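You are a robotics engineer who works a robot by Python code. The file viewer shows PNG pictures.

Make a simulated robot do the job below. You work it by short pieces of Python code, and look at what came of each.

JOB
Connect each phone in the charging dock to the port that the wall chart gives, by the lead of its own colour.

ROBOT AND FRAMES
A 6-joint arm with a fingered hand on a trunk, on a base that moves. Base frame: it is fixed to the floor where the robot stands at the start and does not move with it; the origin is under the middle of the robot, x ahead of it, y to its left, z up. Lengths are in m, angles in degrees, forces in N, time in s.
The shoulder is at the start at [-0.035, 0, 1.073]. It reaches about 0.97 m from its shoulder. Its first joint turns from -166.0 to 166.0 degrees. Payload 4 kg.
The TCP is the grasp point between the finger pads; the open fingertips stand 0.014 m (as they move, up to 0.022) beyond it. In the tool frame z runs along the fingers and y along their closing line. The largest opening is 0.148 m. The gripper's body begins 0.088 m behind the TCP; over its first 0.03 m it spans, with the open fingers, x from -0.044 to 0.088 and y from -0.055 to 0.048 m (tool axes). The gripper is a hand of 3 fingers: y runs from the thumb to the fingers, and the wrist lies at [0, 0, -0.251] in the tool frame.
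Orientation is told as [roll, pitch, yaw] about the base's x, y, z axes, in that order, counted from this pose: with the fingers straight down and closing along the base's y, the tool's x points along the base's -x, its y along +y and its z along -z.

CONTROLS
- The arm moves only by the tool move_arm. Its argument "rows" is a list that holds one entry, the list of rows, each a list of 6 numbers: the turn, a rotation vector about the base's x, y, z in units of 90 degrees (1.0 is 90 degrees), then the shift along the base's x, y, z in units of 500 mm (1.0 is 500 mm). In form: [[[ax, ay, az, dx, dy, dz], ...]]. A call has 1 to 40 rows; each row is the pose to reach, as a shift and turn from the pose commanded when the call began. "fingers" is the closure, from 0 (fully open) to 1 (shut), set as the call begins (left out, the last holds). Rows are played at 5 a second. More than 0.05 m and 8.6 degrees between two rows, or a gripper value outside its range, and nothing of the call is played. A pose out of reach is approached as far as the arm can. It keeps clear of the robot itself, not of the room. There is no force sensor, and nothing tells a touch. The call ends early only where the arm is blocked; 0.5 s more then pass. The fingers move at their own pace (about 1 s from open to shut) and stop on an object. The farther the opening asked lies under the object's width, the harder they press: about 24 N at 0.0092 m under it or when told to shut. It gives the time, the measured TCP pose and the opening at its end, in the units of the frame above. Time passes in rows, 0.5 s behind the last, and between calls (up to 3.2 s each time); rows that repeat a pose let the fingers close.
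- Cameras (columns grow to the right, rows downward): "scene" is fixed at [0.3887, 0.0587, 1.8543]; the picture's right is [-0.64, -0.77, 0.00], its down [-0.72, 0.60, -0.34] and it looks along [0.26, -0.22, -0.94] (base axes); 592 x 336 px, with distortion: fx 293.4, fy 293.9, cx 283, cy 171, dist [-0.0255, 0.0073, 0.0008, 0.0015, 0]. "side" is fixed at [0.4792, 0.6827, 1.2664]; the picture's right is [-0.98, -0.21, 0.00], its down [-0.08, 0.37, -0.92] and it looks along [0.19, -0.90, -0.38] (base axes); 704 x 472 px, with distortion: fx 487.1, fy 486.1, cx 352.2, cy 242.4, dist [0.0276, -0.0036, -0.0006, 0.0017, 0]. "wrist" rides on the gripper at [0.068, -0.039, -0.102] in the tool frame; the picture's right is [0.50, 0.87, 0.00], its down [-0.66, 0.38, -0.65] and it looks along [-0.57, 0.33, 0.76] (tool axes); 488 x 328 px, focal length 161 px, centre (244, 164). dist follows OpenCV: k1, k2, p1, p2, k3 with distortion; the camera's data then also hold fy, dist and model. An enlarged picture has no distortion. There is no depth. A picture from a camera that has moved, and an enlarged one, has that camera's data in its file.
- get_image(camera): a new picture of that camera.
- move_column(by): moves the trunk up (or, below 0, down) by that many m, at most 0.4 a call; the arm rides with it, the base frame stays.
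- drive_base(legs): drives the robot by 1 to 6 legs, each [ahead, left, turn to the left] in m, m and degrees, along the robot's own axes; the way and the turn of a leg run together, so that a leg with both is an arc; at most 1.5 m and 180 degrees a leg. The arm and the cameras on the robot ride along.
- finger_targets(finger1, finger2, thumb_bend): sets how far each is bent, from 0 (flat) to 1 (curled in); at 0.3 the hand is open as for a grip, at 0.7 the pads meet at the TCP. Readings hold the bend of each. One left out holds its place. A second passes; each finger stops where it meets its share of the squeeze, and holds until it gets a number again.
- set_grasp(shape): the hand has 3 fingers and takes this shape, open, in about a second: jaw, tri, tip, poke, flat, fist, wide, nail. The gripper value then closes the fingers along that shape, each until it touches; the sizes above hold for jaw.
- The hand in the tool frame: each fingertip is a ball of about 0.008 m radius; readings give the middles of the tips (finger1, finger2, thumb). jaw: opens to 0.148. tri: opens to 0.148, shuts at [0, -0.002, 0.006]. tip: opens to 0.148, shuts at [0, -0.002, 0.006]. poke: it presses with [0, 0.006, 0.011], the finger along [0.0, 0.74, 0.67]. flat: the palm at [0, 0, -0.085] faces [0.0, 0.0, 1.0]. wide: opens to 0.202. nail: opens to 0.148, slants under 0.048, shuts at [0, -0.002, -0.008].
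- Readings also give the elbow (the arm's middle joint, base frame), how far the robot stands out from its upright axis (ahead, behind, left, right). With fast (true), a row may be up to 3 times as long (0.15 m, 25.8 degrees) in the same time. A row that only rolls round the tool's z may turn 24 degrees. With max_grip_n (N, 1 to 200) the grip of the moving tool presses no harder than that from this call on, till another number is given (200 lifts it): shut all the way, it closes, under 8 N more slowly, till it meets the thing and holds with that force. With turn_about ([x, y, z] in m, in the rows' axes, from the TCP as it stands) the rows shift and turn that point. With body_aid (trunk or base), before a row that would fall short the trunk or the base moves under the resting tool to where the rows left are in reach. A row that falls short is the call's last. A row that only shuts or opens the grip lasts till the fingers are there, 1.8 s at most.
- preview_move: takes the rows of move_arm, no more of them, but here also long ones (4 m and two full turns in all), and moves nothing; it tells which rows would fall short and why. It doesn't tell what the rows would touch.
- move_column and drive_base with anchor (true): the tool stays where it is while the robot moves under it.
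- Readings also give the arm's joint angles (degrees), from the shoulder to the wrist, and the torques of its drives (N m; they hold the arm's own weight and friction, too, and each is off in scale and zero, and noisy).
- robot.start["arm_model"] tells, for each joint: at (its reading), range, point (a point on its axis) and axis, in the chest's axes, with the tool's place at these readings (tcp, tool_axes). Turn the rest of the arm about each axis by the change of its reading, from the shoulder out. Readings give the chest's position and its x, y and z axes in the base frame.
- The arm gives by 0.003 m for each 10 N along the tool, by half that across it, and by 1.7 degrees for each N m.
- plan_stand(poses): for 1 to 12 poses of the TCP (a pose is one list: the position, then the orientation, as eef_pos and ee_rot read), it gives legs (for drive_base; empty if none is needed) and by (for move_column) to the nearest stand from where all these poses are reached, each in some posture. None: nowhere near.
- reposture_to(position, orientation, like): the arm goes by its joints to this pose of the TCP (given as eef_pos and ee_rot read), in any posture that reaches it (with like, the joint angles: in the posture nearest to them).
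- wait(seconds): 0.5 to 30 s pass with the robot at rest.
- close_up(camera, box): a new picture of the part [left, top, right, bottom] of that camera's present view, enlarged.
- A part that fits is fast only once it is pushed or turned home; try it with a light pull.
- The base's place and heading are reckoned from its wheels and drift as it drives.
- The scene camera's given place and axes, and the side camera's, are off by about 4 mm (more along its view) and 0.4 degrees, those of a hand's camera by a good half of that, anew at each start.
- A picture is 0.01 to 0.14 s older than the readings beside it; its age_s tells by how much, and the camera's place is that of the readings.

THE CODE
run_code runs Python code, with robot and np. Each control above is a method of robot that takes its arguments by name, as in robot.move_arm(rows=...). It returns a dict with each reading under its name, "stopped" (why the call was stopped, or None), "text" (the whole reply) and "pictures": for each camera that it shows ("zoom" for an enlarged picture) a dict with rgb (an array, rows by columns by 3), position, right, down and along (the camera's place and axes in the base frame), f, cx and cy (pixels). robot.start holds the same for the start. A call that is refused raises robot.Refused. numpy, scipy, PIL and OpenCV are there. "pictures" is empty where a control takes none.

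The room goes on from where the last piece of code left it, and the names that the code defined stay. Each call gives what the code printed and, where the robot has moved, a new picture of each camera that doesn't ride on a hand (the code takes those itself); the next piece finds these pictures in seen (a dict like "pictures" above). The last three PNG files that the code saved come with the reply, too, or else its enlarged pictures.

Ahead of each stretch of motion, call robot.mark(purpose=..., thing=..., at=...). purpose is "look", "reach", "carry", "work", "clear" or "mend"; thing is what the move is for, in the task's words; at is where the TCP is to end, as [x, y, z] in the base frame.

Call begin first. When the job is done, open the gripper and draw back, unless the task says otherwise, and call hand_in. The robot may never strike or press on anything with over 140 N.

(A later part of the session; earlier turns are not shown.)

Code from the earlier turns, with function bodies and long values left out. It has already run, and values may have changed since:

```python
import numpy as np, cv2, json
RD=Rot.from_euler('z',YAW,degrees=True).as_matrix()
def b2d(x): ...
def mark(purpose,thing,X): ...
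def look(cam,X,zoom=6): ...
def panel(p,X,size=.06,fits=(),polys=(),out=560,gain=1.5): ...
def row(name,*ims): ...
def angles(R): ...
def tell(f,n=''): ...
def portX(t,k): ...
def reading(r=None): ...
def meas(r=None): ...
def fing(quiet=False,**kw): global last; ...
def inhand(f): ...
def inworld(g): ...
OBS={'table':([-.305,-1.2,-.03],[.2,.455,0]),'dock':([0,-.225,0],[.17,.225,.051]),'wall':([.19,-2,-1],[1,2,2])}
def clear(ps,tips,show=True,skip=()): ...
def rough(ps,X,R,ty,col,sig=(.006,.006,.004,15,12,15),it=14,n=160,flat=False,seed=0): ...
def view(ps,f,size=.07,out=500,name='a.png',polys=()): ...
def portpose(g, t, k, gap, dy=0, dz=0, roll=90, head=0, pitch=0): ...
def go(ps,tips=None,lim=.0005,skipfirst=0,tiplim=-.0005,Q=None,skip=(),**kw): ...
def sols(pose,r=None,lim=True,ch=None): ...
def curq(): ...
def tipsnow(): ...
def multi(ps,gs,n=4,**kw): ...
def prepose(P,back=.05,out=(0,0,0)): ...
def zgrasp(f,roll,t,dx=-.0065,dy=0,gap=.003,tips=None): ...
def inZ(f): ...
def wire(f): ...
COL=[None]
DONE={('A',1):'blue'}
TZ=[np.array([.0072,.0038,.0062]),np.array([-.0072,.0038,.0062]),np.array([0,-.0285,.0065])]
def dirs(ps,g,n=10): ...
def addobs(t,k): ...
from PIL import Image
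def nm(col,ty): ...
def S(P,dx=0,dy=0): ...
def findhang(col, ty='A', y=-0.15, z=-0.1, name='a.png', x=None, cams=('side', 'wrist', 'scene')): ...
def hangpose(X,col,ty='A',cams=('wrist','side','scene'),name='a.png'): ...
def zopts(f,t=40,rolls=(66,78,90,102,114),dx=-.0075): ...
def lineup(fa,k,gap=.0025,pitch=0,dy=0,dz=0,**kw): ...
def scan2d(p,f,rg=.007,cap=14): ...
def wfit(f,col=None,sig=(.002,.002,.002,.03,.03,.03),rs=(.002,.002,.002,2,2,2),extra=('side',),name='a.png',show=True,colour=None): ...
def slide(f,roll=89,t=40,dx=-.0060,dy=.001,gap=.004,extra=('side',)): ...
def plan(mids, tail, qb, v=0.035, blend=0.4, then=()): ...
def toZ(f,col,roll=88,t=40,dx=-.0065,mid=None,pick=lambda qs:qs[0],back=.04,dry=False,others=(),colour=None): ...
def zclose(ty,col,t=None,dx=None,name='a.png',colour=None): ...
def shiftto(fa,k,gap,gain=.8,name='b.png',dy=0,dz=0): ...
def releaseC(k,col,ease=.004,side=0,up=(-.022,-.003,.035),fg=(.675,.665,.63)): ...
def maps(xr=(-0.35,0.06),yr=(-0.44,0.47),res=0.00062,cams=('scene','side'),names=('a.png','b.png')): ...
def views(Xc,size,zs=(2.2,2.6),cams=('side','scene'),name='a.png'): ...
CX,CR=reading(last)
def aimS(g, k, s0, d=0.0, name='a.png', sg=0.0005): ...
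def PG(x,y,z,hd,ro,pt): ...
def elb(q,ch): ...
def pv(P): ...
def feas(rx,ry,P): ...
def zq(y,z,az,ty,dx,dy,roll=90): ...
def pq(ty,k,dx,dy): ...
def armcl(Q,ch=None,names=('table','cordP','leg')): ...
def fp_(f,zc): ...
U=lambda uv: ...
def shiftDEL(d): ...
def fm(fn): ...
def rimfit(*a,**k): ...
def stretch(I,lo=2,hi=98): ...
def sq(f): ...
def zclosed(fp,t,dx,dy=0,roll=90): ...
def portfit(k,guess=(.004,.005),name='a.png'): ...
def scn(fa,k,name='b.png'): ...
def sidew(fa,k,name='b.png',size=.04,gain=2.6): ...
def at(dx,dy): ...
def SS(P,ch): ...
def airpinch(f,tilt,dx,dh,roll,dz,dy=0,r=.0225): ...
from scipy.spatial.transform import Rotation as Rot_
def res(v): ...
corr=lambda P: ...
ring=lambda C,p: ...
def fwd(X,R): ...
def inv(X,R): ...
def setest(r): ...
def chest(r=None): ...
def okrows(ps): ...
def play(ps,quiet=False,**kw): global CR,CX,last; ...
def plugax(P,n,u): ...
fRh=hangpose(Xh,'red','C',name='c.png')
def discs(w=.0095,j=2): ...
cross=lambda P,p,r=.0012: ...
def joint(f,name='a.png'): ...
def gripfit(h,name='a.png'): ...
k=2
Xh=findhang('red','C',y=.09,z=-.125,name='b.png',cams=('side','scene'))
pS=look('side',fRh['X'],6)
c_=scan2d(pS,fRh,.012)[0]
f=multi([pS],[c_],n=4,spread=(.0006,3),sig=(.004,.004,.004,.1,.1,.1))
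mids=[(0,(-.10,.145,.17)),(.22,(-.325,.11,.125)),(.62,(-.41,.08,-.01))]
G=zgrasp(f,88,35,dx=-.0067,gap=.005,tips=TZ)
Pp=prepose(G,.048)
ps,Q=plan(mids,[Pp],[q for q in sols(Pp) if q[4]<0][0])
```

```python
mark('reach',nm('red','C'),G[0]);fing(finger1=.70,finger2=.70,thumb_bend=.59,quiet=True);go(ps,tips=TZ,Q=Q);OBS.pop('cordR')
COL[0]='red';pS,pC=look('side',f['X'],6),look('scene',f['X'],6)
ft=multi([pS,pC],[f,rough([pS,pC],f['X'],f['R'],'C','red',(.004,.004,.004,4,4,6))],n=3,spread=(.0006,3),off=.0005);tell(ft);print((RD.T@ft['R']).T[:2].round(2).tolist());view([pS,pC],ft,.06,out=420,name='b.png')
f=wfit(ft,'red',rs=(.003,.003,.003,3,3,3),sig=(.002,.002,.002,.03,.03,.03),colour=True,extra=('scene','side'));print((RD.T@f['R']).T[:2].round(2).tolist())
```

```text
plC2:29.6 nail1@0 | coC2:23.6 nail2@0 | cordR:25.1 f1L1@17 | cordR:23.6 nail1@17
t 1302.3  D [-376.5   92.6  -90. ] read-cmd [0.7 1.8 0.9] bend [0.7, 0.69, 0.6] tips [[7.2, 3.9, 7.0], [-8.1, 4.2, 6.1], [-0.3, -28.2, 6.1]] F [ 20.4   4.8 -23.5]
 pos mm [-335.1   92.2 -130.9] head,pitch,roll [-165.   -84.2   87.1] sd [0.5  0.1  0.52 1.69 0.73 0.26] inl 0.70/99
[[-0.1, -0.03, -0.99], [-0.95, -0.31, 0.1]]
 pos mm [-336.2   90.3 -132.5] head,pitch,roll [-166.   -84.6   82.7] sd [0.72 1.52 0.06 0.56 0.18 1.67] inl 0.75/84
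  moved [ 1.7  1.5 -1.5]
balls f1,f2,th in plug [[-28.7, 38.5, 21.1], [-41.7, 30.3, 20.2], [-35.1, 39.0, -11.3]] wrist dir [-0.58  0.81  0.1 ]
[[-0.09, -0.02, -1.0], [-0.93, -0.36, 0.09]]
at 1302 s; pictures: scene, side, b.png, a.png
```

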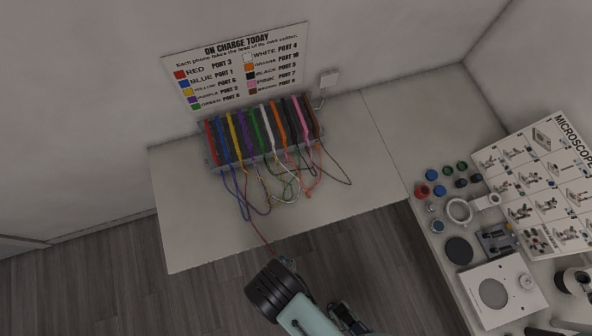

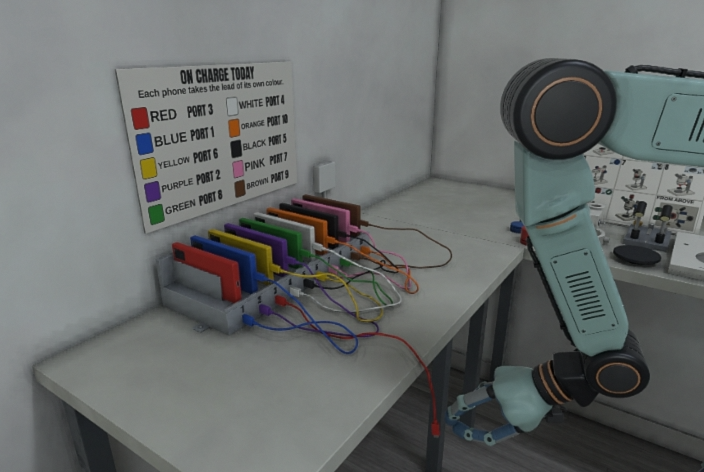

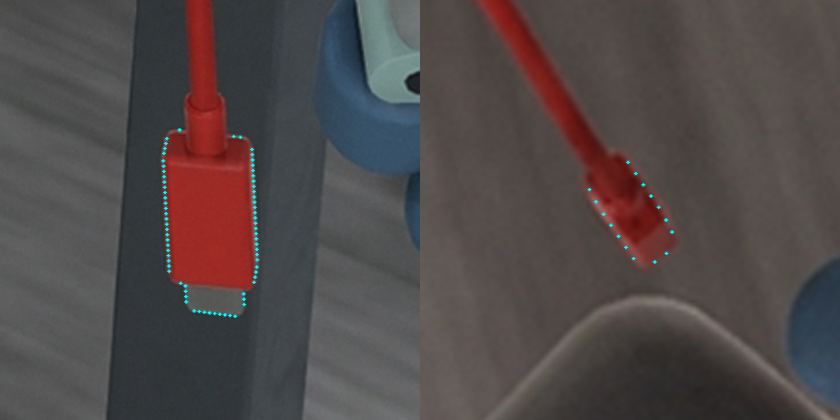

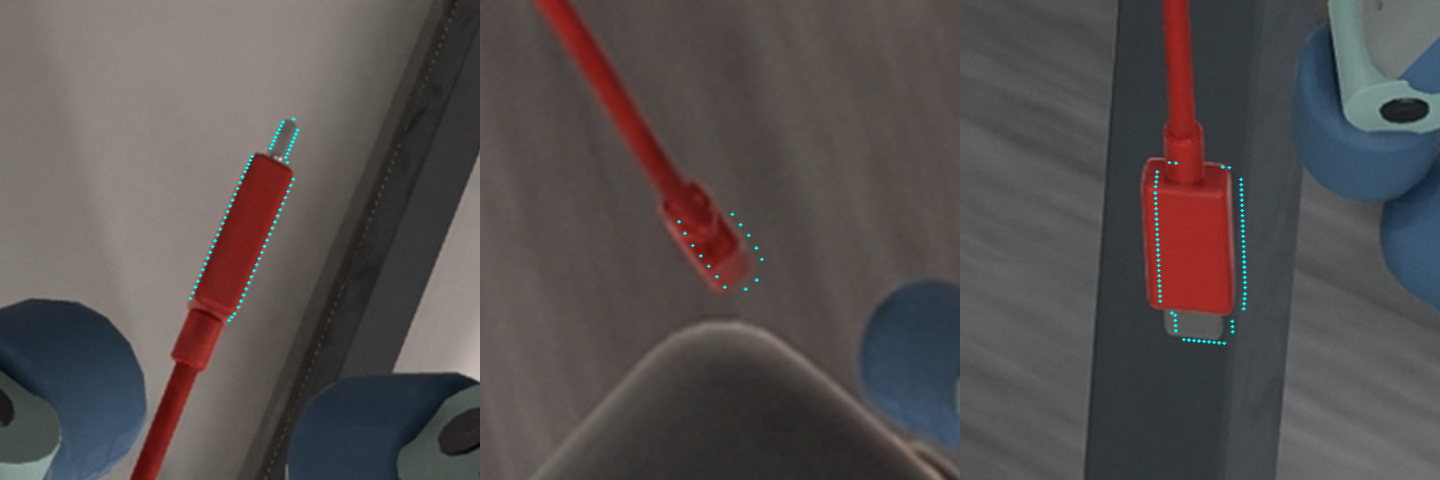

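```python
f=dict(f,R=Rot_.from_matrix([f['R'],ft['R']]).mean().as_matrix());f=slide(f,88,36,-.0069,.0008,extra=('side','scene'));print(sq(f)*1e3,((reading()[0]-CX)@RD*1e3).round(1),((ft['X']-f['X'])@RD*1e3).round(1))
X0=f['X'];row('b.png',*[panel(p,X0,.09,[],[l for d_ in discs(.0085)[:2] for P in d_ for l in cross(P,p)]+wire(ft)[:6],out=760,gain=1.7) for p in (look('side',X0,6),look('scene',X0,6))])
```

```text
(np.float64(0.0042), 'f1L2', 5)

 pos mm [-338.3   90.1 -130.9] head,pitch,roll [-161.5  -84.1   89.3] sd [0.32 1.3  0.25 0.62 0.24 1.16] inl 0.78/86
  moved [-1.4  2.2  0.5]
balls f1,f2,th in plug [[0.7, 1.8, 15.0], [-12.2, -6.4, 15.0], [-5.9, -0.7, -17.3]] wrist dir [-0.58  0.81  0.03]
[-5.8077 -1.5081 -1.1441] [0.6 1.5 1. ] [ 3.1  2.1 -0. ]
at 1304 s; pictures: scene, side, a.png, b.png
```

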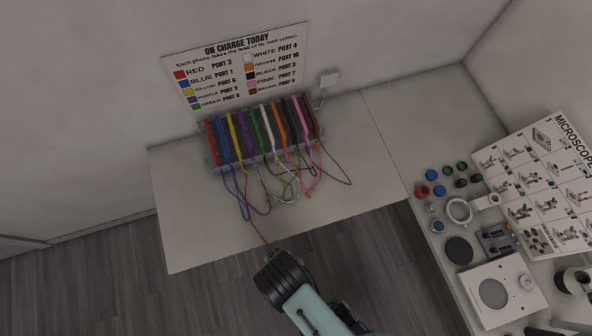

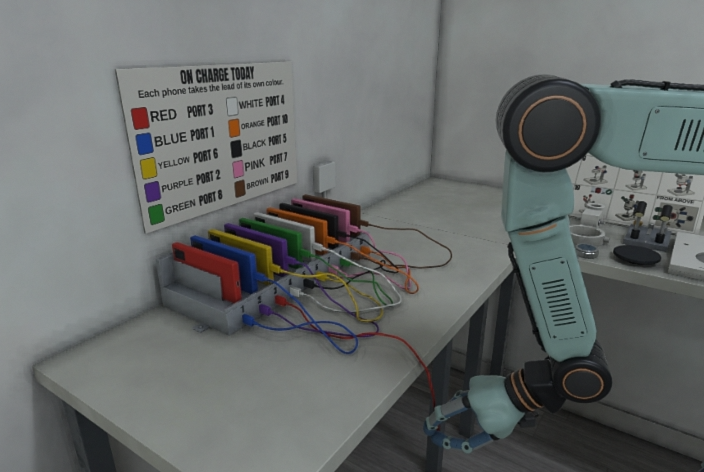

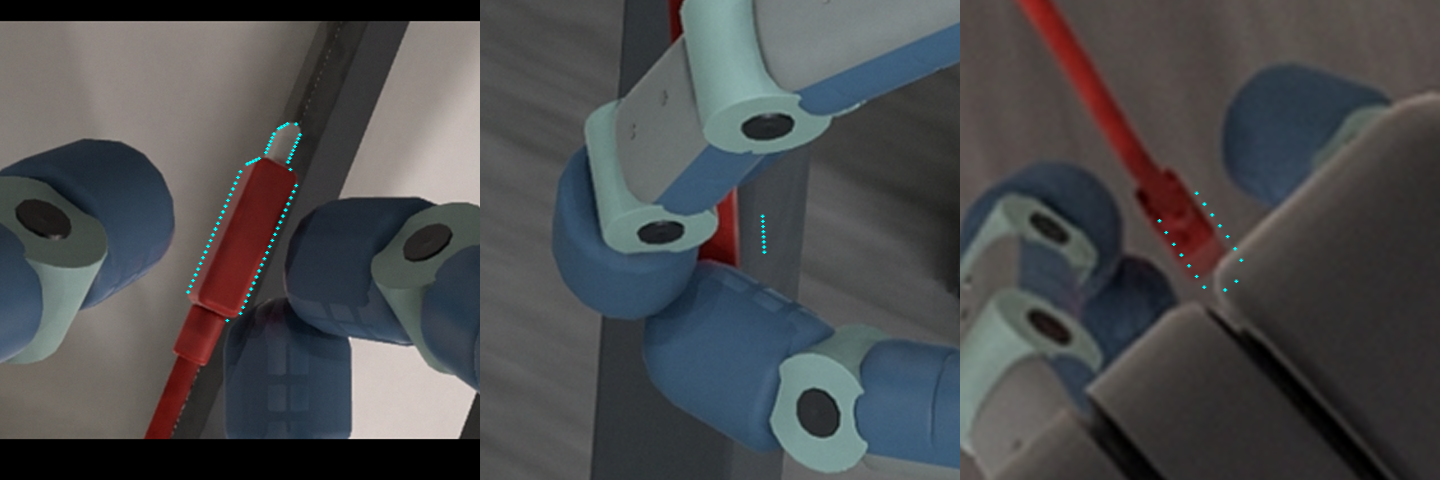

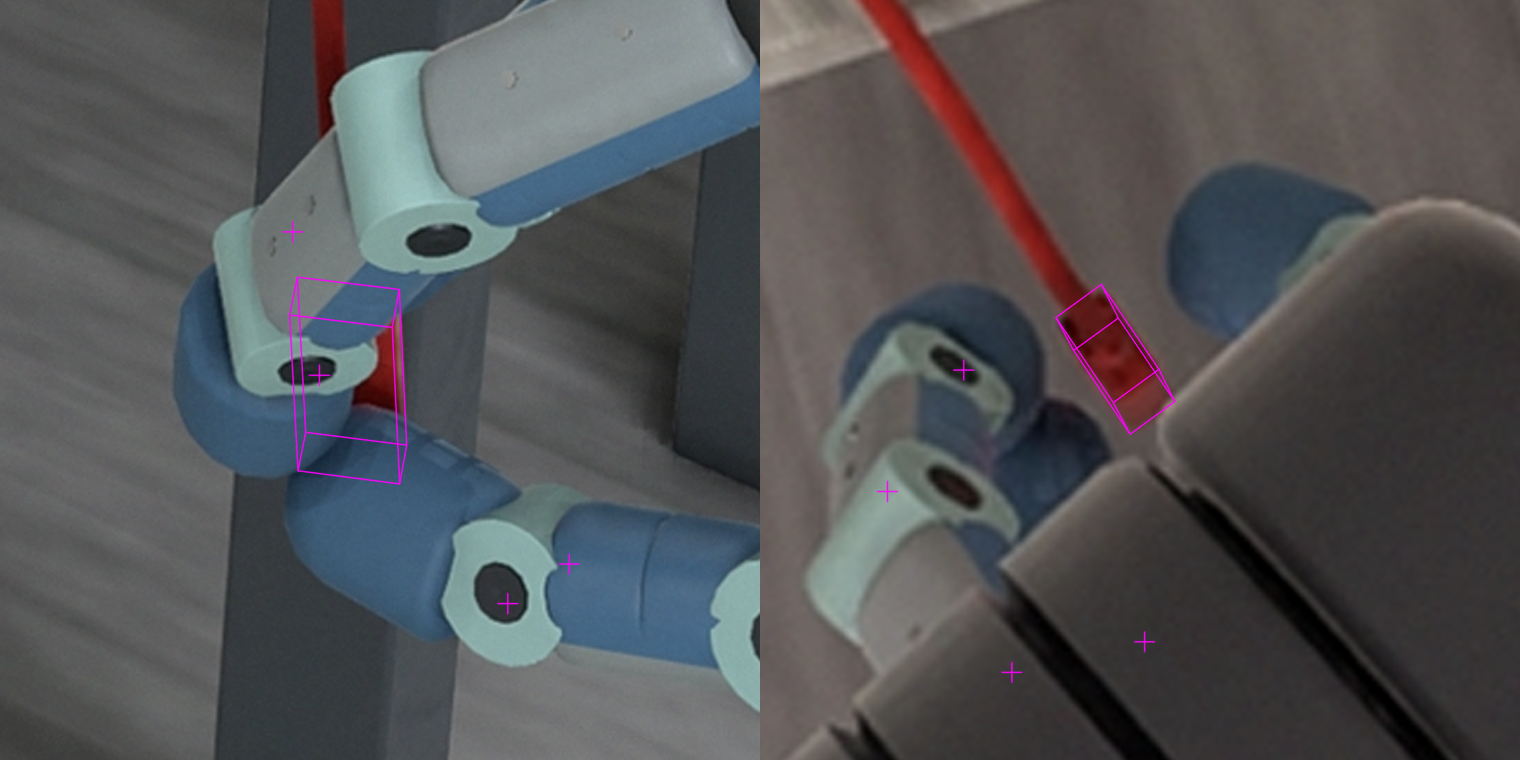

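```python
pw=look('wrist',f['X'],4.3);u=f['X']-pw['position'];u/=np.linalg.norm(u);Xt=ft['X']-RD@np.array([.001,.001,.001]);fx=dict(f,X=f['X']+u*((Xt-f['X'])@u));print(sq(fx)*1e3);inZ(fx)
X0,R0c=meas();play([(X0+f['R']@np.array([-.0005,.0005,0]),R0c)],quiet=True);print(((reading()[0]-CX)@RD*1e3).round(1))
h=zclose('C','red',t=36,colour=True,name='b.png');h=gripfit(h)
```

```text
[-6.0731  0.9991 -1.615 ]
balls f1,f2,th in plug [[0.4, 4.3, 14.5], [-12.5, -3.9, 14.5], [-6.1, 1.8, -17.7]] wrist dir [-0.58  0.81  0.03]
[-0.3  1.1  0.7]
t 1305.7  D [-344.7   99.6 -120.8] read-cmd [-0.3  1.   0.6] bend [0.68, 0.68, 0.7] tips [[7.5, 8.0, 6.9], [-7.0, 9.2, 6.4], [-0.7, -7.4, 7.0]] F [ 19.2   6.1 -22.9]
inl 0.83/46
balls f1,f2,th in plug [[-1.8, 5.5, 7.8], [-13.9, -2.6, 8.0], [-6.9, 0.3, -8.1]] wrist dir [-0.58  0.81 -0.07]
0.89/46 balls f1,f2,th in plug [[-1.2, 2.7, 8.7], [-13.2, -5.4, 8.9], [-6.3, -2.4, -7.1]] wrist dir [-0.58  0.81 -0.06]
0.89/46 balls f1,f2,th in plug [[-1.7, 5.4, 7.8], [-13.9, -2.6, 8.0], [-6.9, 0.2, -8.1]] wrist dir [-0.58  0.81 -0.08]
0.85/47 balls f1,f2,th in plug [[-1.5, 4.0, 8.3], [-13.5, -4.3, 8.7], [-6.7, -1.4, -7.5]] wrist dir [-0.6   0.8  -0.07]
0.85/46 balls f1,f2,th in plug [[-1.9, 6.3, 7.4], [-14.1, -1.6, 7.7], [-7.0, 1.0, -8.4]] wrist dir [-0.57  0.82 -0.08]
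at 1306 s; pictures: scene, side, b.png, a.png
```

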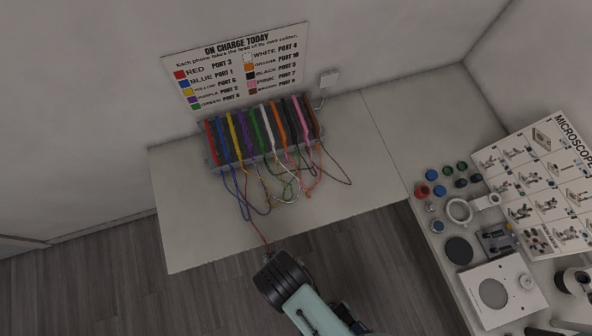

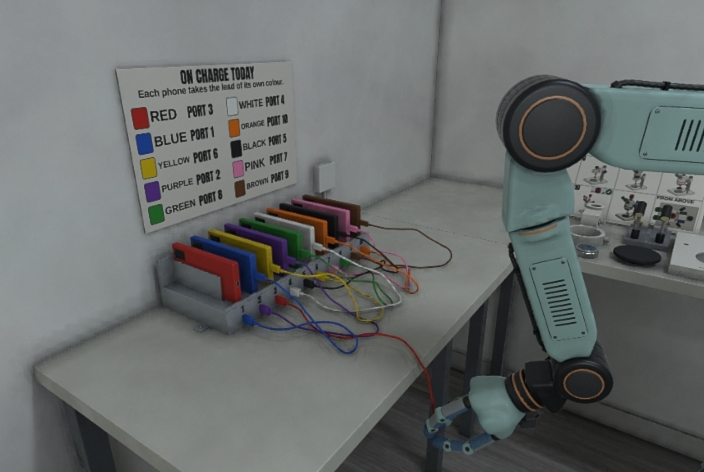

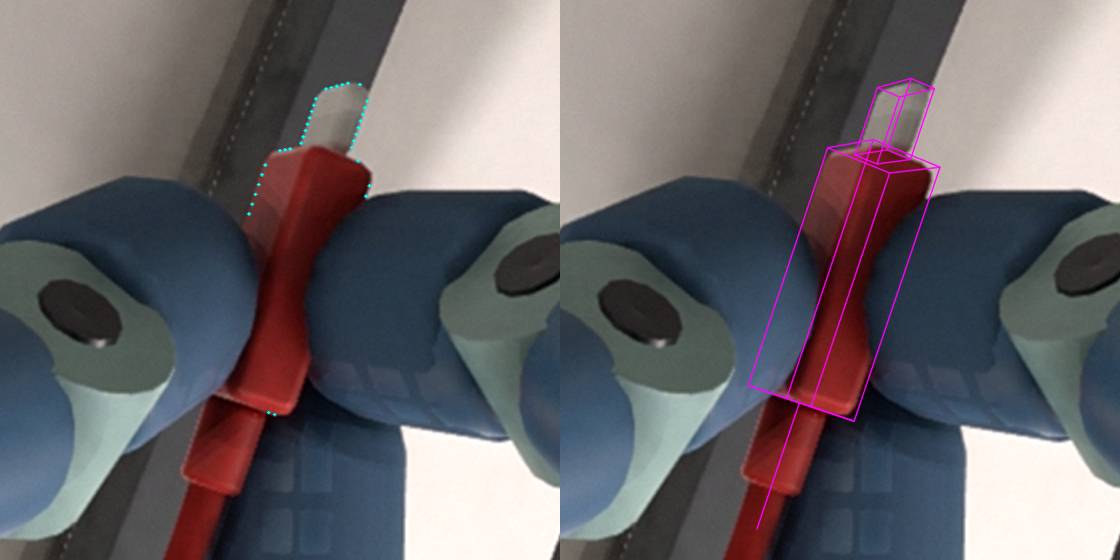

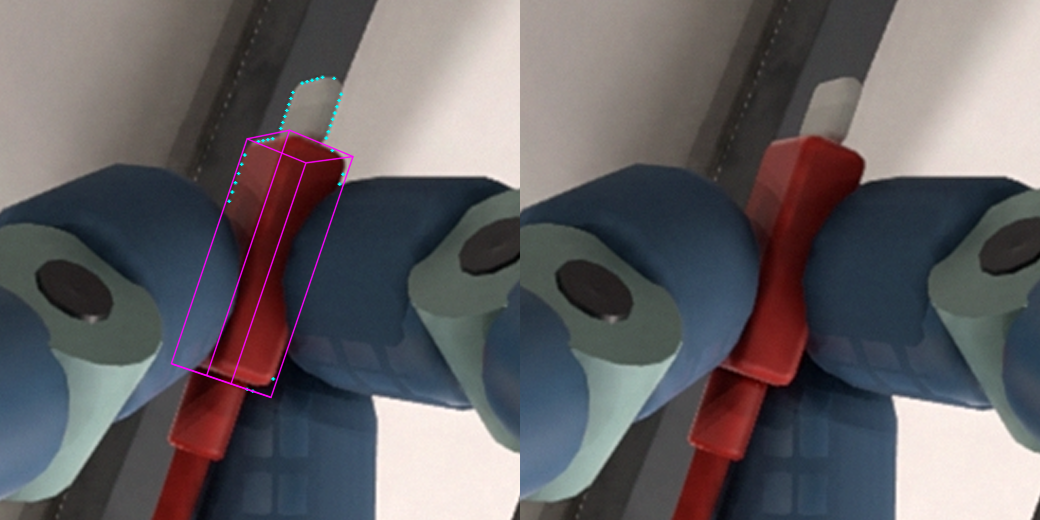

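```python
pw=look('wrist',h['X'],4.6);u=h['X']-pw['position'];u/=np.linalg.norm(u);h=dict(h,X=h['X']+u*.0027);inZ(h)
g=inhand(h);k=1;tn=tipsnow();tipsG=tn
for gap in (.007,-.0064,-.012): P=portpose(g,'C',k,gap,pitch=0);print(gap,S(P),end=' ');clear([P],tn)
Pin=portpose(g,'C',k,.008,dz=.001,pitch=0);Pin=(Pin[0]+RD@np.array([0,-.0015,0]),Pin[1]);qb=[q for q in sols(Pin) if q[4]<0][0]
mids=[(.04,(-.378,.10,-.045)),(.36,(-.345,.125,.08)),(.72,(-.22,.175,.15)),(.94,(-.12,.193,.135))]
ps,Q=plan(mids,[(Pin[0]+RD@[-.025,0,.009],Pin[1]),Pin],qb);clear(ps,tn);print(Q.min(0).round(),Q.max(0).round(),armcl(Q,names=('table',)),max(np.linalg.norm(b2d(p_[0])-[-.0115,.105,.018]) for p_ in ps));dirs(ps,g,8)
maps(yr=(-.1,.35),res=.0005)
```

```text
balls f1,f2,th in plug [[-1.4, 5.3, 7.9], [-13.5, -2.8, 8.1], [-6.6, 0.2, -8.0]] wrist dir [-0.58  0.81 -0.06]
0.007 [[-2, 61, 58, -39, 29, 150], [-2, 61, 58, 141, -29, -30]] ph1:12.7 f1L1@0 | ph1:13.2 f1L2@0 | plC2:21.7 f1L1@0 | plC2:20.8 f1L2@0 | coC2:18.4 f2L1@0 | coC2:18.9 f2L2@0
-0.0064 [[-2, 63, 53, -36, 31, 146], [-2, 63, 53, 144, -31, -34]] dock:22.9 nail3@0 | ph1:1.0 f1L1@0 | ph1:1.5 f1L2@0 | plC2:21.7 f1L1@0 | plC2:20.8 f1L2@0 | coC2:18.4 f2L1@0 | coC2:18.9 f2L2@0
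-0.012 [[-1, 64, 50, -35, 32, 144], [-1, 64, 50, 145, -32, -36]] dock:21.1 nail3@0 | ph1:-2.1 f1L1@0 | ph1:-2.0 f1L2@0 | plC2:21.7 f1L1@0 | plC2:20.8 f1L2@0 | coC2:18.4 f2L1@0 | coC2:18.9 f2L2@0
rows 32 variant 0 7.8 from [  6. -70. -87.] to [141. -29. -30.] twist (196, 201) q3 137.0
ph1:14.2 f1L1@31 | ph1:14.7 f1L2@31 | plC2:21.2 f1L1@31 | plC2:19.8 f1L2@31 | coC2:17.0 f2L1@31 | coC2:17.5 f2L2@31
[-21.  38.  59.   6. -70. -87.] [ -2.  72. 137. 141. -28. -27.] {'table': (np.float64(0.163), 0)} 0.3655454885880294
[[[-1, -1, -10], [-10, -3, 1]], [[-1, -1, -10], [-10, -1, 1]], [[0, 2, -10], [-9, 3, 1]], [[2, 4, -9], [-8, 6, 1]], [[4, 6, -7], [-5, 8, 3]], [[7, 6, -4], [-2, 7, 6]], [[9, 4, -2], [0, 5, 9]], [[10, 1, -1], [0, 1, 10]]]
at 1306 s; pictures: scene, side, a.png, b.png
```

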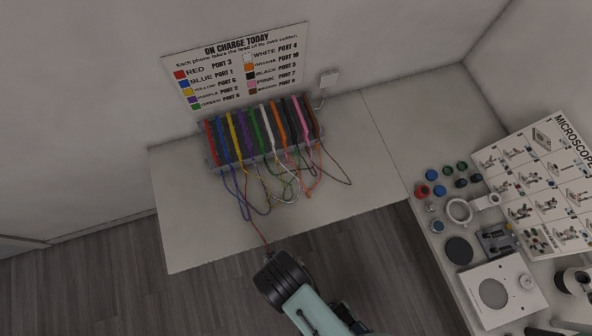

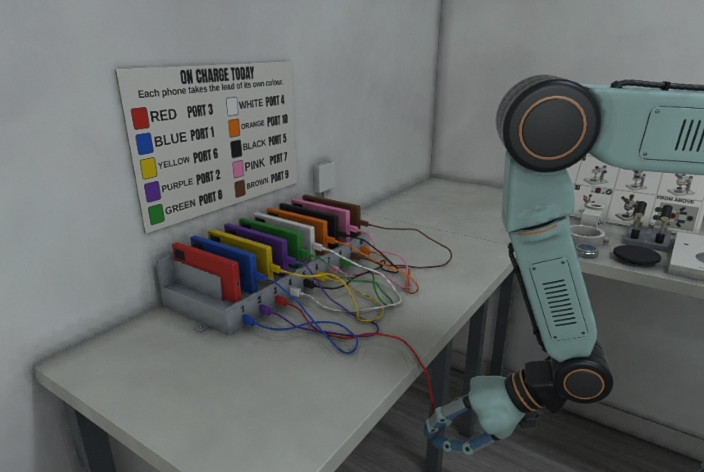

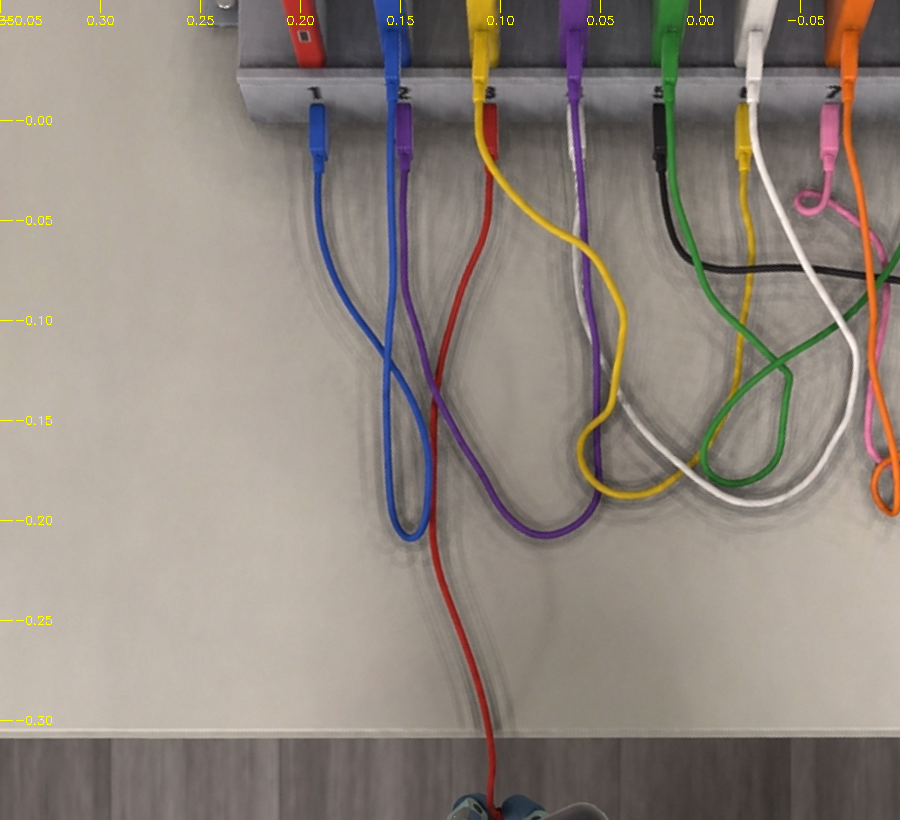

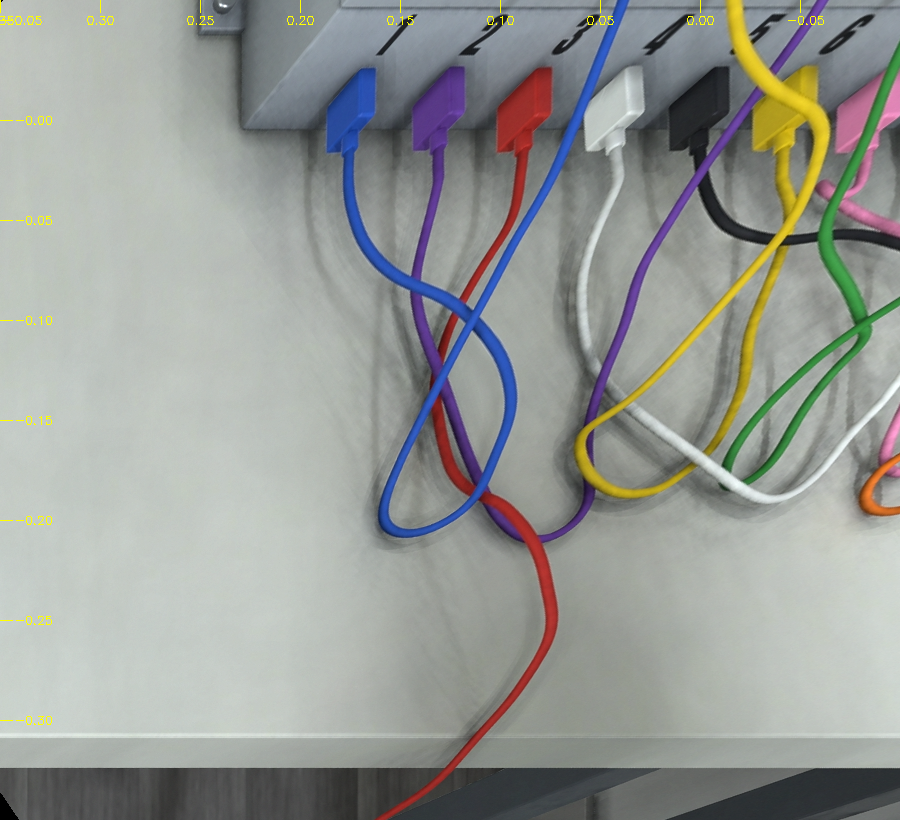

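```python
mark('carry',nm('red','C'),Pin[0]);go(ps,Q=Q,lim=-.001,tiplim=-.001);COL[0]='red'
dy_=np.mean([a[1]-b[1] for a,b in zip(tipsnow(),tipsG)]);print(dy_);gw=inworld(dict(g,X=g['X']+np.array([0,dy_,0])));p=look('wrist',gw['X'],4.6)
rs=[multi([p],[dict(gw,X=gw['X']+RD@np.array([a,b,0]))],n=2,spread=(.0004,2),sig=(.0015,.0015,.001,.08,.08,.08)) for a in (-.0007,.0007) for b in (-.0007,0,.0007)];rs.sort(key=lambda c:-c['inl'])
for c_ in rs: print('%.2f/%d'%(c_['inl'],c_['n']),angles(c_['R']).round(1),end=' ');inZ(c_)
g=inhand(rs[0]);p=look('wrist',portX('C',k),4.6);s,a1,n1=rimfit(p,'C',k,inworld(g),np.zeros(3),.006);print(s@RD*1e3,a1,n1)
fa=aimS(inworld(g),k,s);Image.open('a.png').crop((0,0,560,560)).save('a.png');sidew(fa,k,'c.png',size=.05,gain=2.2);scn(fa,k,'b.png')
```

```text
ph1:14.2 f1L1@31 | ph1:14.7 f1L2@31 | plC2:21.2 f1L1@31 | plC2:19.8 f1L2@31 | coC2:17.0 f2L1@31 | coC2:17.5 f2L2@31
t 1312.5  D [-30.6 188.7  92. ] read-cmd [0.7 1.7 0.2] bend [0.68, 0.68, 0.7] tips [[7.6, 6.9, 7.9], [-7.1, 7.4, 6.1], [0.3, -8.8, 7.1]] F [ 1.1  0.4 -1.3]
-0.0014333333333333333
0.80/46 [ 2.   0.7 91.6] balls f1,f2,th in plug [[-2.1, 4.8, 8.2], [-15.2, -2.3, 7.4], [-6.6, 0.5, -8.0]] wrist dir [-0.57  0.81 -0.11]
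0.79/47 [ 2.1  0.9 91.7] balls f1,f2,th in plug [[-2.1, 5.0, 8.2], [-15.2, -2.0, 7.3], [-6.6, 0.7, -8.1]] wrist dir [-0.57  0.81 -0.11]
0.79/47 [ 1.9  0.4 91.5] balls f1,f2,th in plug [[-2.1, 4.4, 8.4], [-15.1, -2.7, 7.6], [-6.5, 0.2, -7.8]] wrist dir [-0.58  0.81 -0.1 ]
0.76/46 [ 1.7 -0.1 91.9] balls f1,f2,th in plug [[-2.3, 5.3, 8.0], [-15.2, -1.9, 7.3], [-6.8, 0.9, -8.1]] wrist dir [-0.58  0.8  -0.11]
0.74/47 [ 1.9  0.5 91.5] balls f1,f2,th in plug [[-2.1, 4.5, 8.4], [-15.1, -2.6, 7.5], [-6.5, 0.2, -7.9]] wrist dir [-0.57  0.81 -0.1 ]
0.41/44 [ 2.2  1.3 91.9] balls f1,f2,th in plug [[0.3, 5.6, 7.9], [-12.8, -1.4, 7.1], [-4.1, 1.3, -8.3]] wrist dir [-0.56  0.82 -0.11]
[ 1.3734  1.257  -0.0184] 0.22031751 72
  rim [ 1.4  1.3 -0. ] 0.24 72 hole [ 2.7  4.  -0.6] 0.25 inl 0.78
 pos mm [-17.2 190.5  85.6] head,pitch,roll [ 2.   0.7 91.7] sd [0.14 0.46 0.17 0.69 0.58 1.53] inl 0.78/46
tip-port [-5.37  1.95  1.21]
balls f1,f2,th in plug [[-2.1, 4.8, 8.2], [-15.1, -2.2, 7.4], [-6.6, 0.5, -8.0]] wrist dir [-0.57  0.81 -0.11]
[-0.5747  0.5067  0.3824]
[-0.4356 -0.1106  0.9711]
at 1313 s; pictures: scene, side, a.png, c.png, b.png
```

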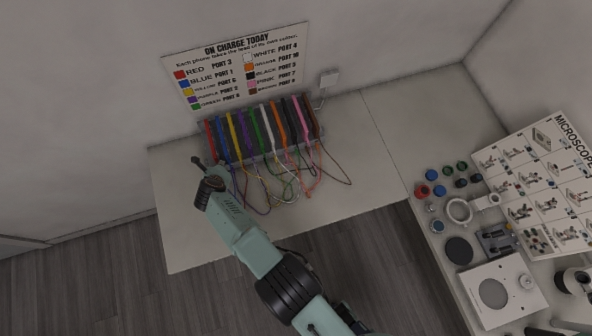

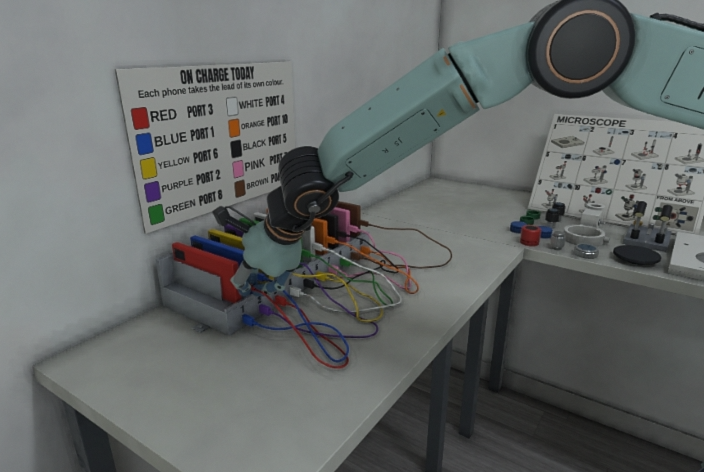

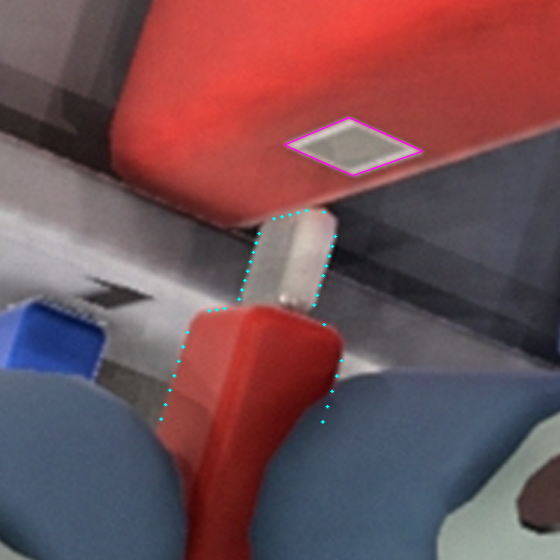

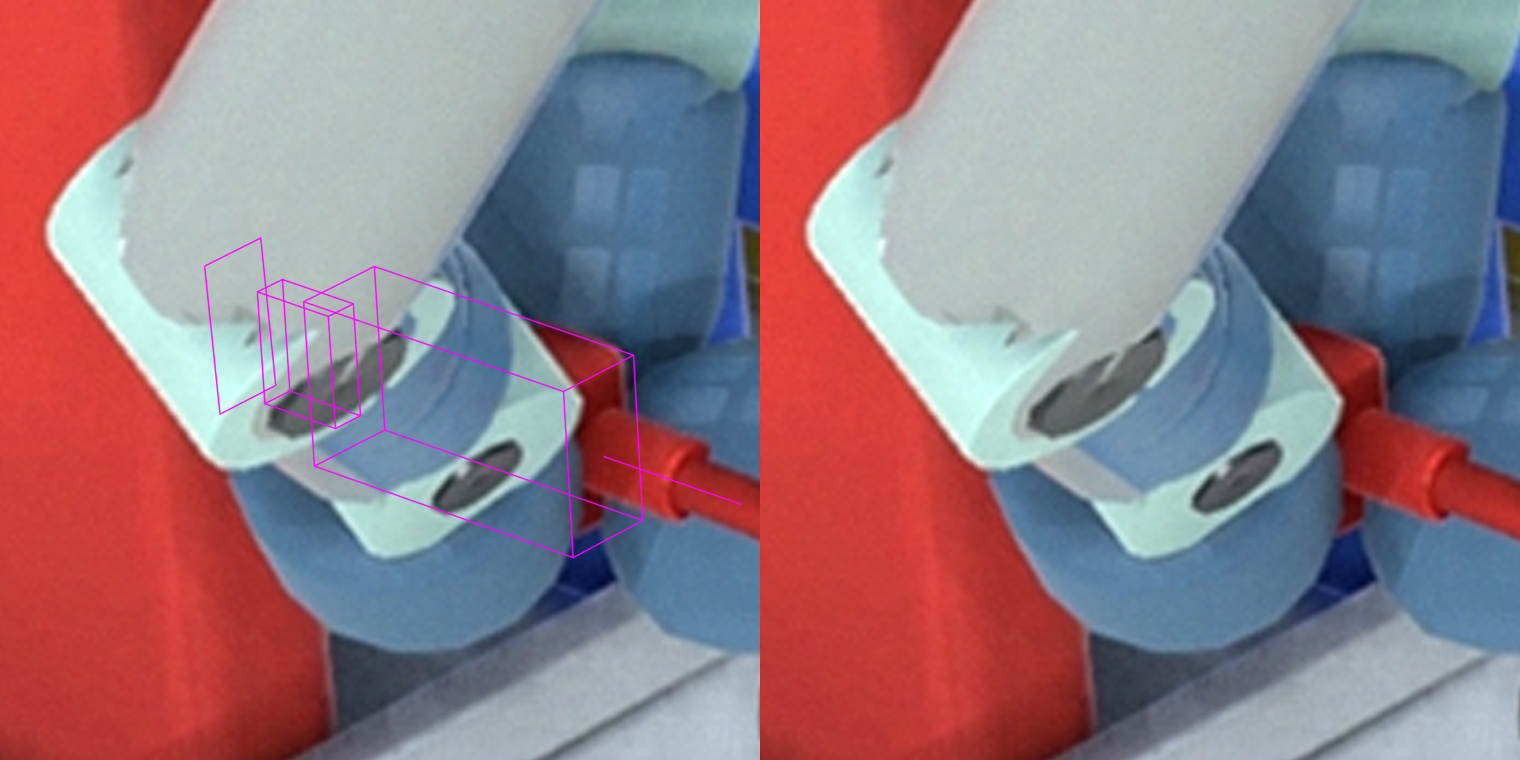

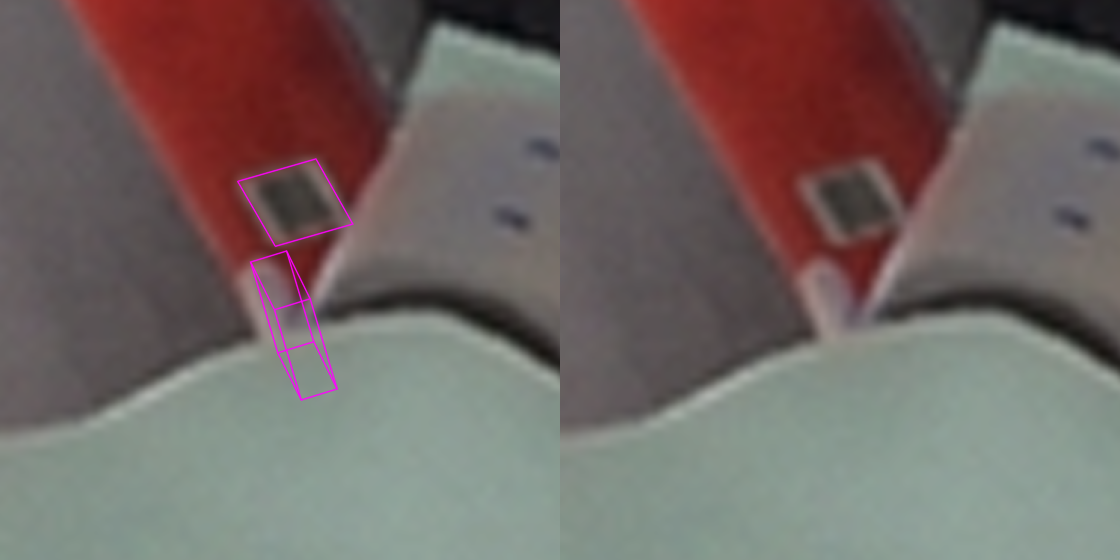

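```python
fa=aimS(inworld(fa['g']),k,fa['sh']['wrist'],-.0008);fa=lineup(fa,k,gap=.003,pitch=.5);Image.open('a.png').crop((0,0,560,560)).save('a.png');sidew(fa,k,'c.png',size=.05,gain=2.2);scn(fa,k,'b.png')
```

```text
rim [ 1.4  1.3 -0. ] 0.24 72 hole [ 2.8  3.9 -0.6] 0.25 inl 0.77
 pos mm [-17.4 190.8  86.5] head,pitch,roll [ 1.9  0.2 91.5] sd [0.11 0.43 0.16 0.69 0.51 1.34] inl 0.77/47
tip-port [-5.52  2.19  1.96]
balls f1,f2,th in plug [[-2.0, 3.9, 8.5], [-15.0, -3.3, 7.7], [-6.4, -0.4, -7.7]] wrist dir [-0.58  0.81 -0.1 ]
dock:28.6 nail3@1 | ph1:12.5 f1L1@1 | ph1:13.0 f1L2@1 | plC2:18.8 f1L1@1 | plC2:18.2 f1L2@1 | coC2:16.7 f2L1@1 | coC2:17.2 f2L2@1
  rim [1.4 0.4 0.3] 0.23 69 hole [ 1.7  2.5 -0.4] 0.25 inl 0.81
 pos mm [-15.  188.4  85. ] head,pitch,roll [-0.3 -0.5 89.9] sd [0.11 0.43 0.16 0.66 0.46 1.21] inl 0.81/47
tip-port [-3.1  -0.84  0.26]
balls f1,f2,th in plug [[-1.9, 3.5, 8.7], [-14.8, -3.8, 7.9], [-6.4, -0.8, -7.5]] wrist dir [-0.59  0.8  -0.1 ]
[-0.577   0.5095  0.3834]
[-0.4379 -0.1078  0.972 ]
at 1314 s; pictures: scene, side, a.png, c.png, b.png
```

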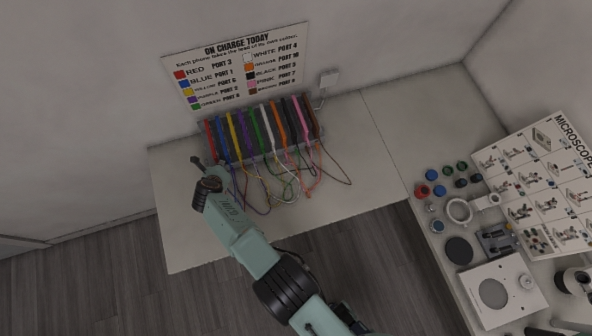

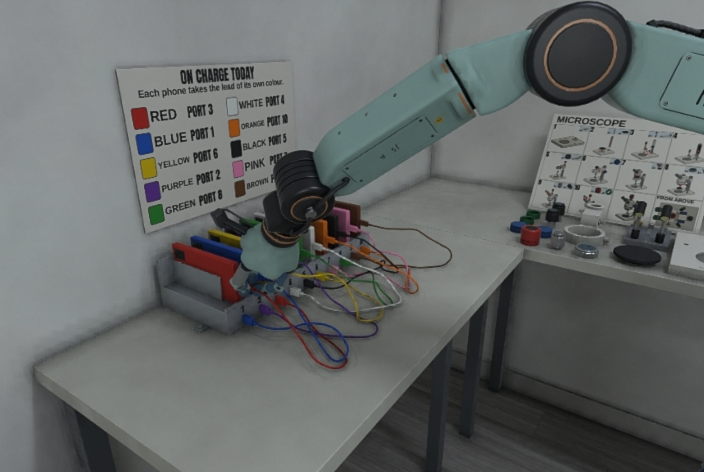

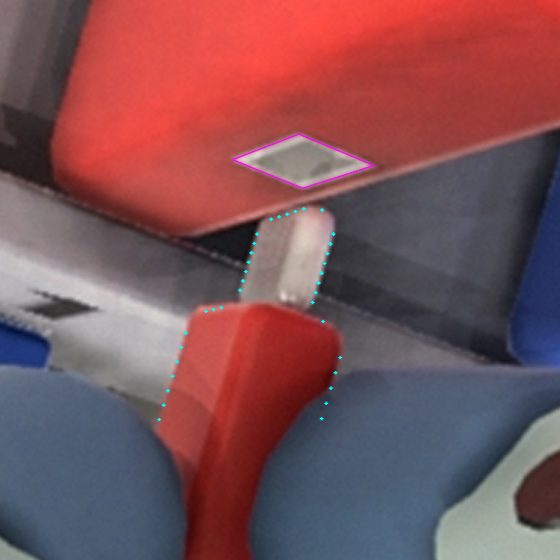

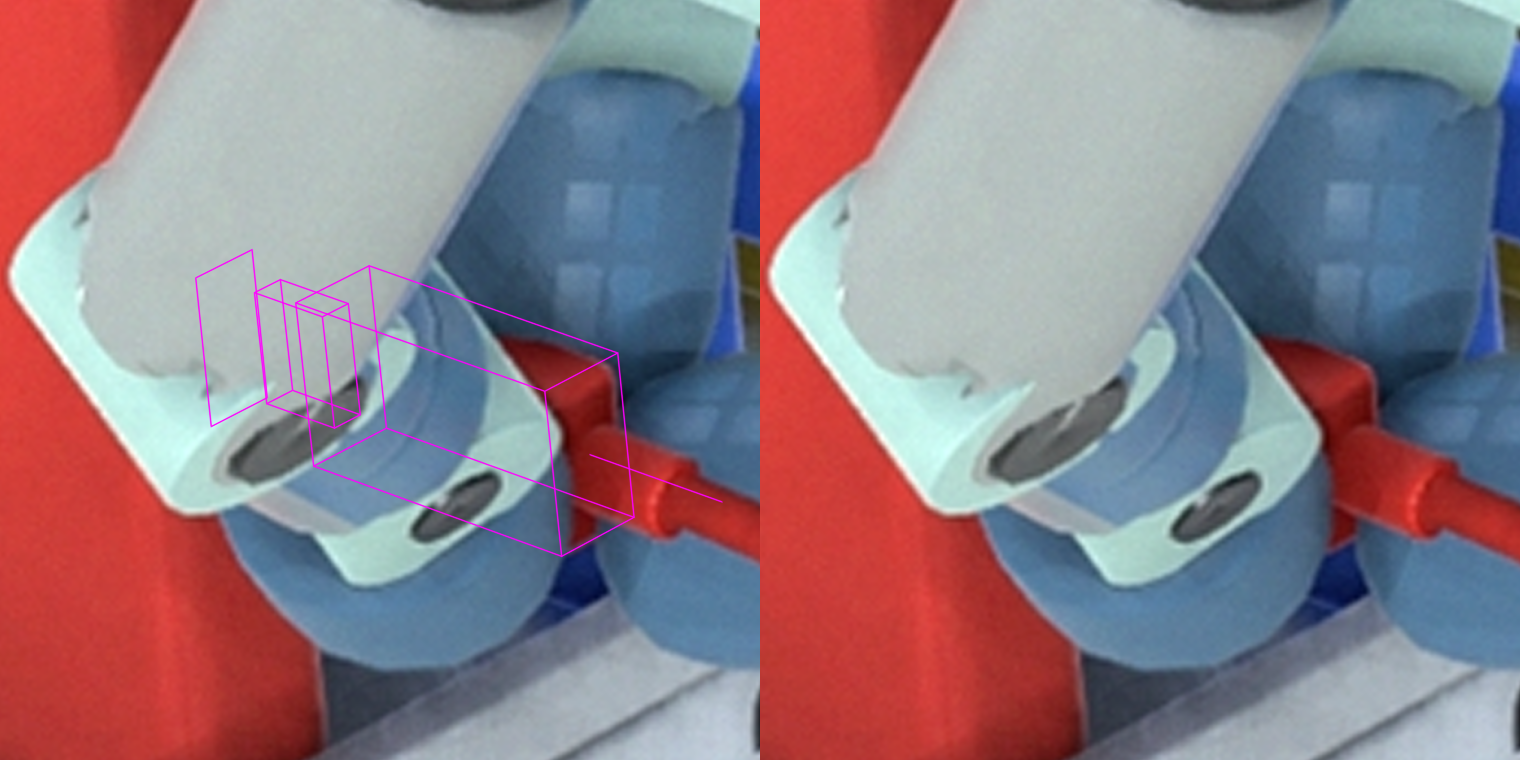

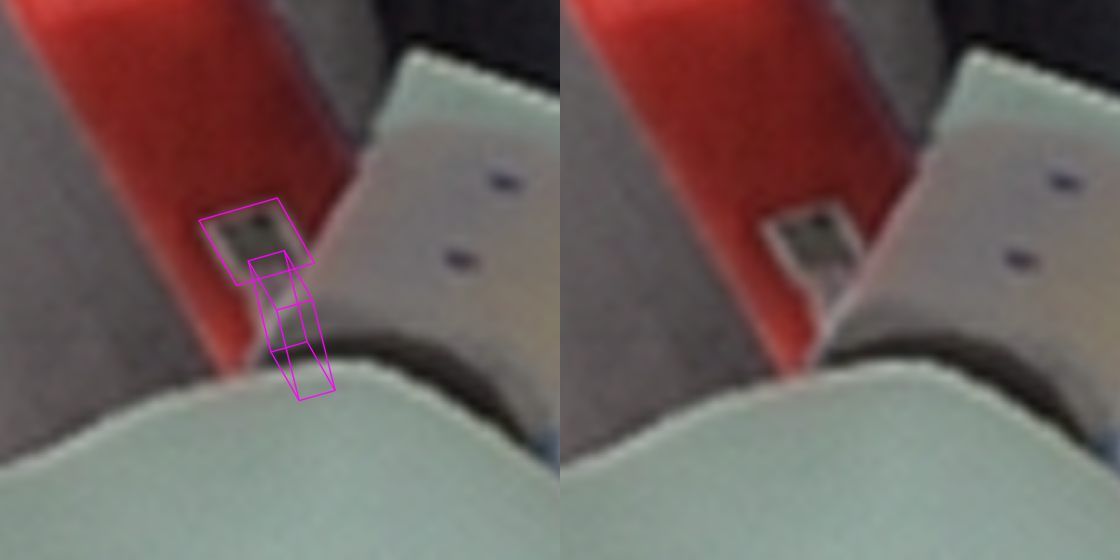

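```python
fa=aimS(inworld(fa['g']),k,fa['sh']['wrist'],.0008);fa=shiftto(fa,k,.0018,gain=.7,name='a.png');Image.open('a.png').crop((0,0,560,560)).save('a.png');sidew(fa,k,'c.png',size=.05,gain=2.2);scn(fa,k,'b.png')
```

```text
rim [1.3 0.4 0.3] 0.23 72 hole [ 1.7  2.5 -0.4] 0.25 inl 0.85
 pos mm [-14.8 188.1  84.1] head,pitch,roll [-0.1 -0.1 90. ] sd [0.09 0.41 0.15 0.65 0.43 1.14] inl 0.85/48
tip-port [-2.94 -1.1  -0.48]
balls f1,f2,th in plug [[-2.1, 4.4, 8.3], [-15.0, -2.9, 7.5], [-6.5, 0.1, -7.9]] wrist dir [-0.59  0.8  -0.1 ]
  rim [1.3 0.  0.4] 0.22 51 hole [ 1.  -2.   0.9] 0.21 inl 0.87
 pos mm [-13.5 188.3  84.1] head,pitch,roll [ 0.5  1.6 89.8] sd [0.13 0.45 0.16 0.69 0.49 1.35] inl 0.87/46
tip-port [-1.63 -0.68  0.02]
balls f1,f2,th in plug [[-2.3, 4.9, 8.2], [-15.4, -2.0, 7.2], [-6.7, 0.8, -8.1]] wrist dir [-0.56  0.82 -0.11]
[-0.5784  0.5094  0.3836]
[-0.4393 -0.108   0.9723]
at 1315 s; pictures: scene, side, a.png, c.png, b.png
```

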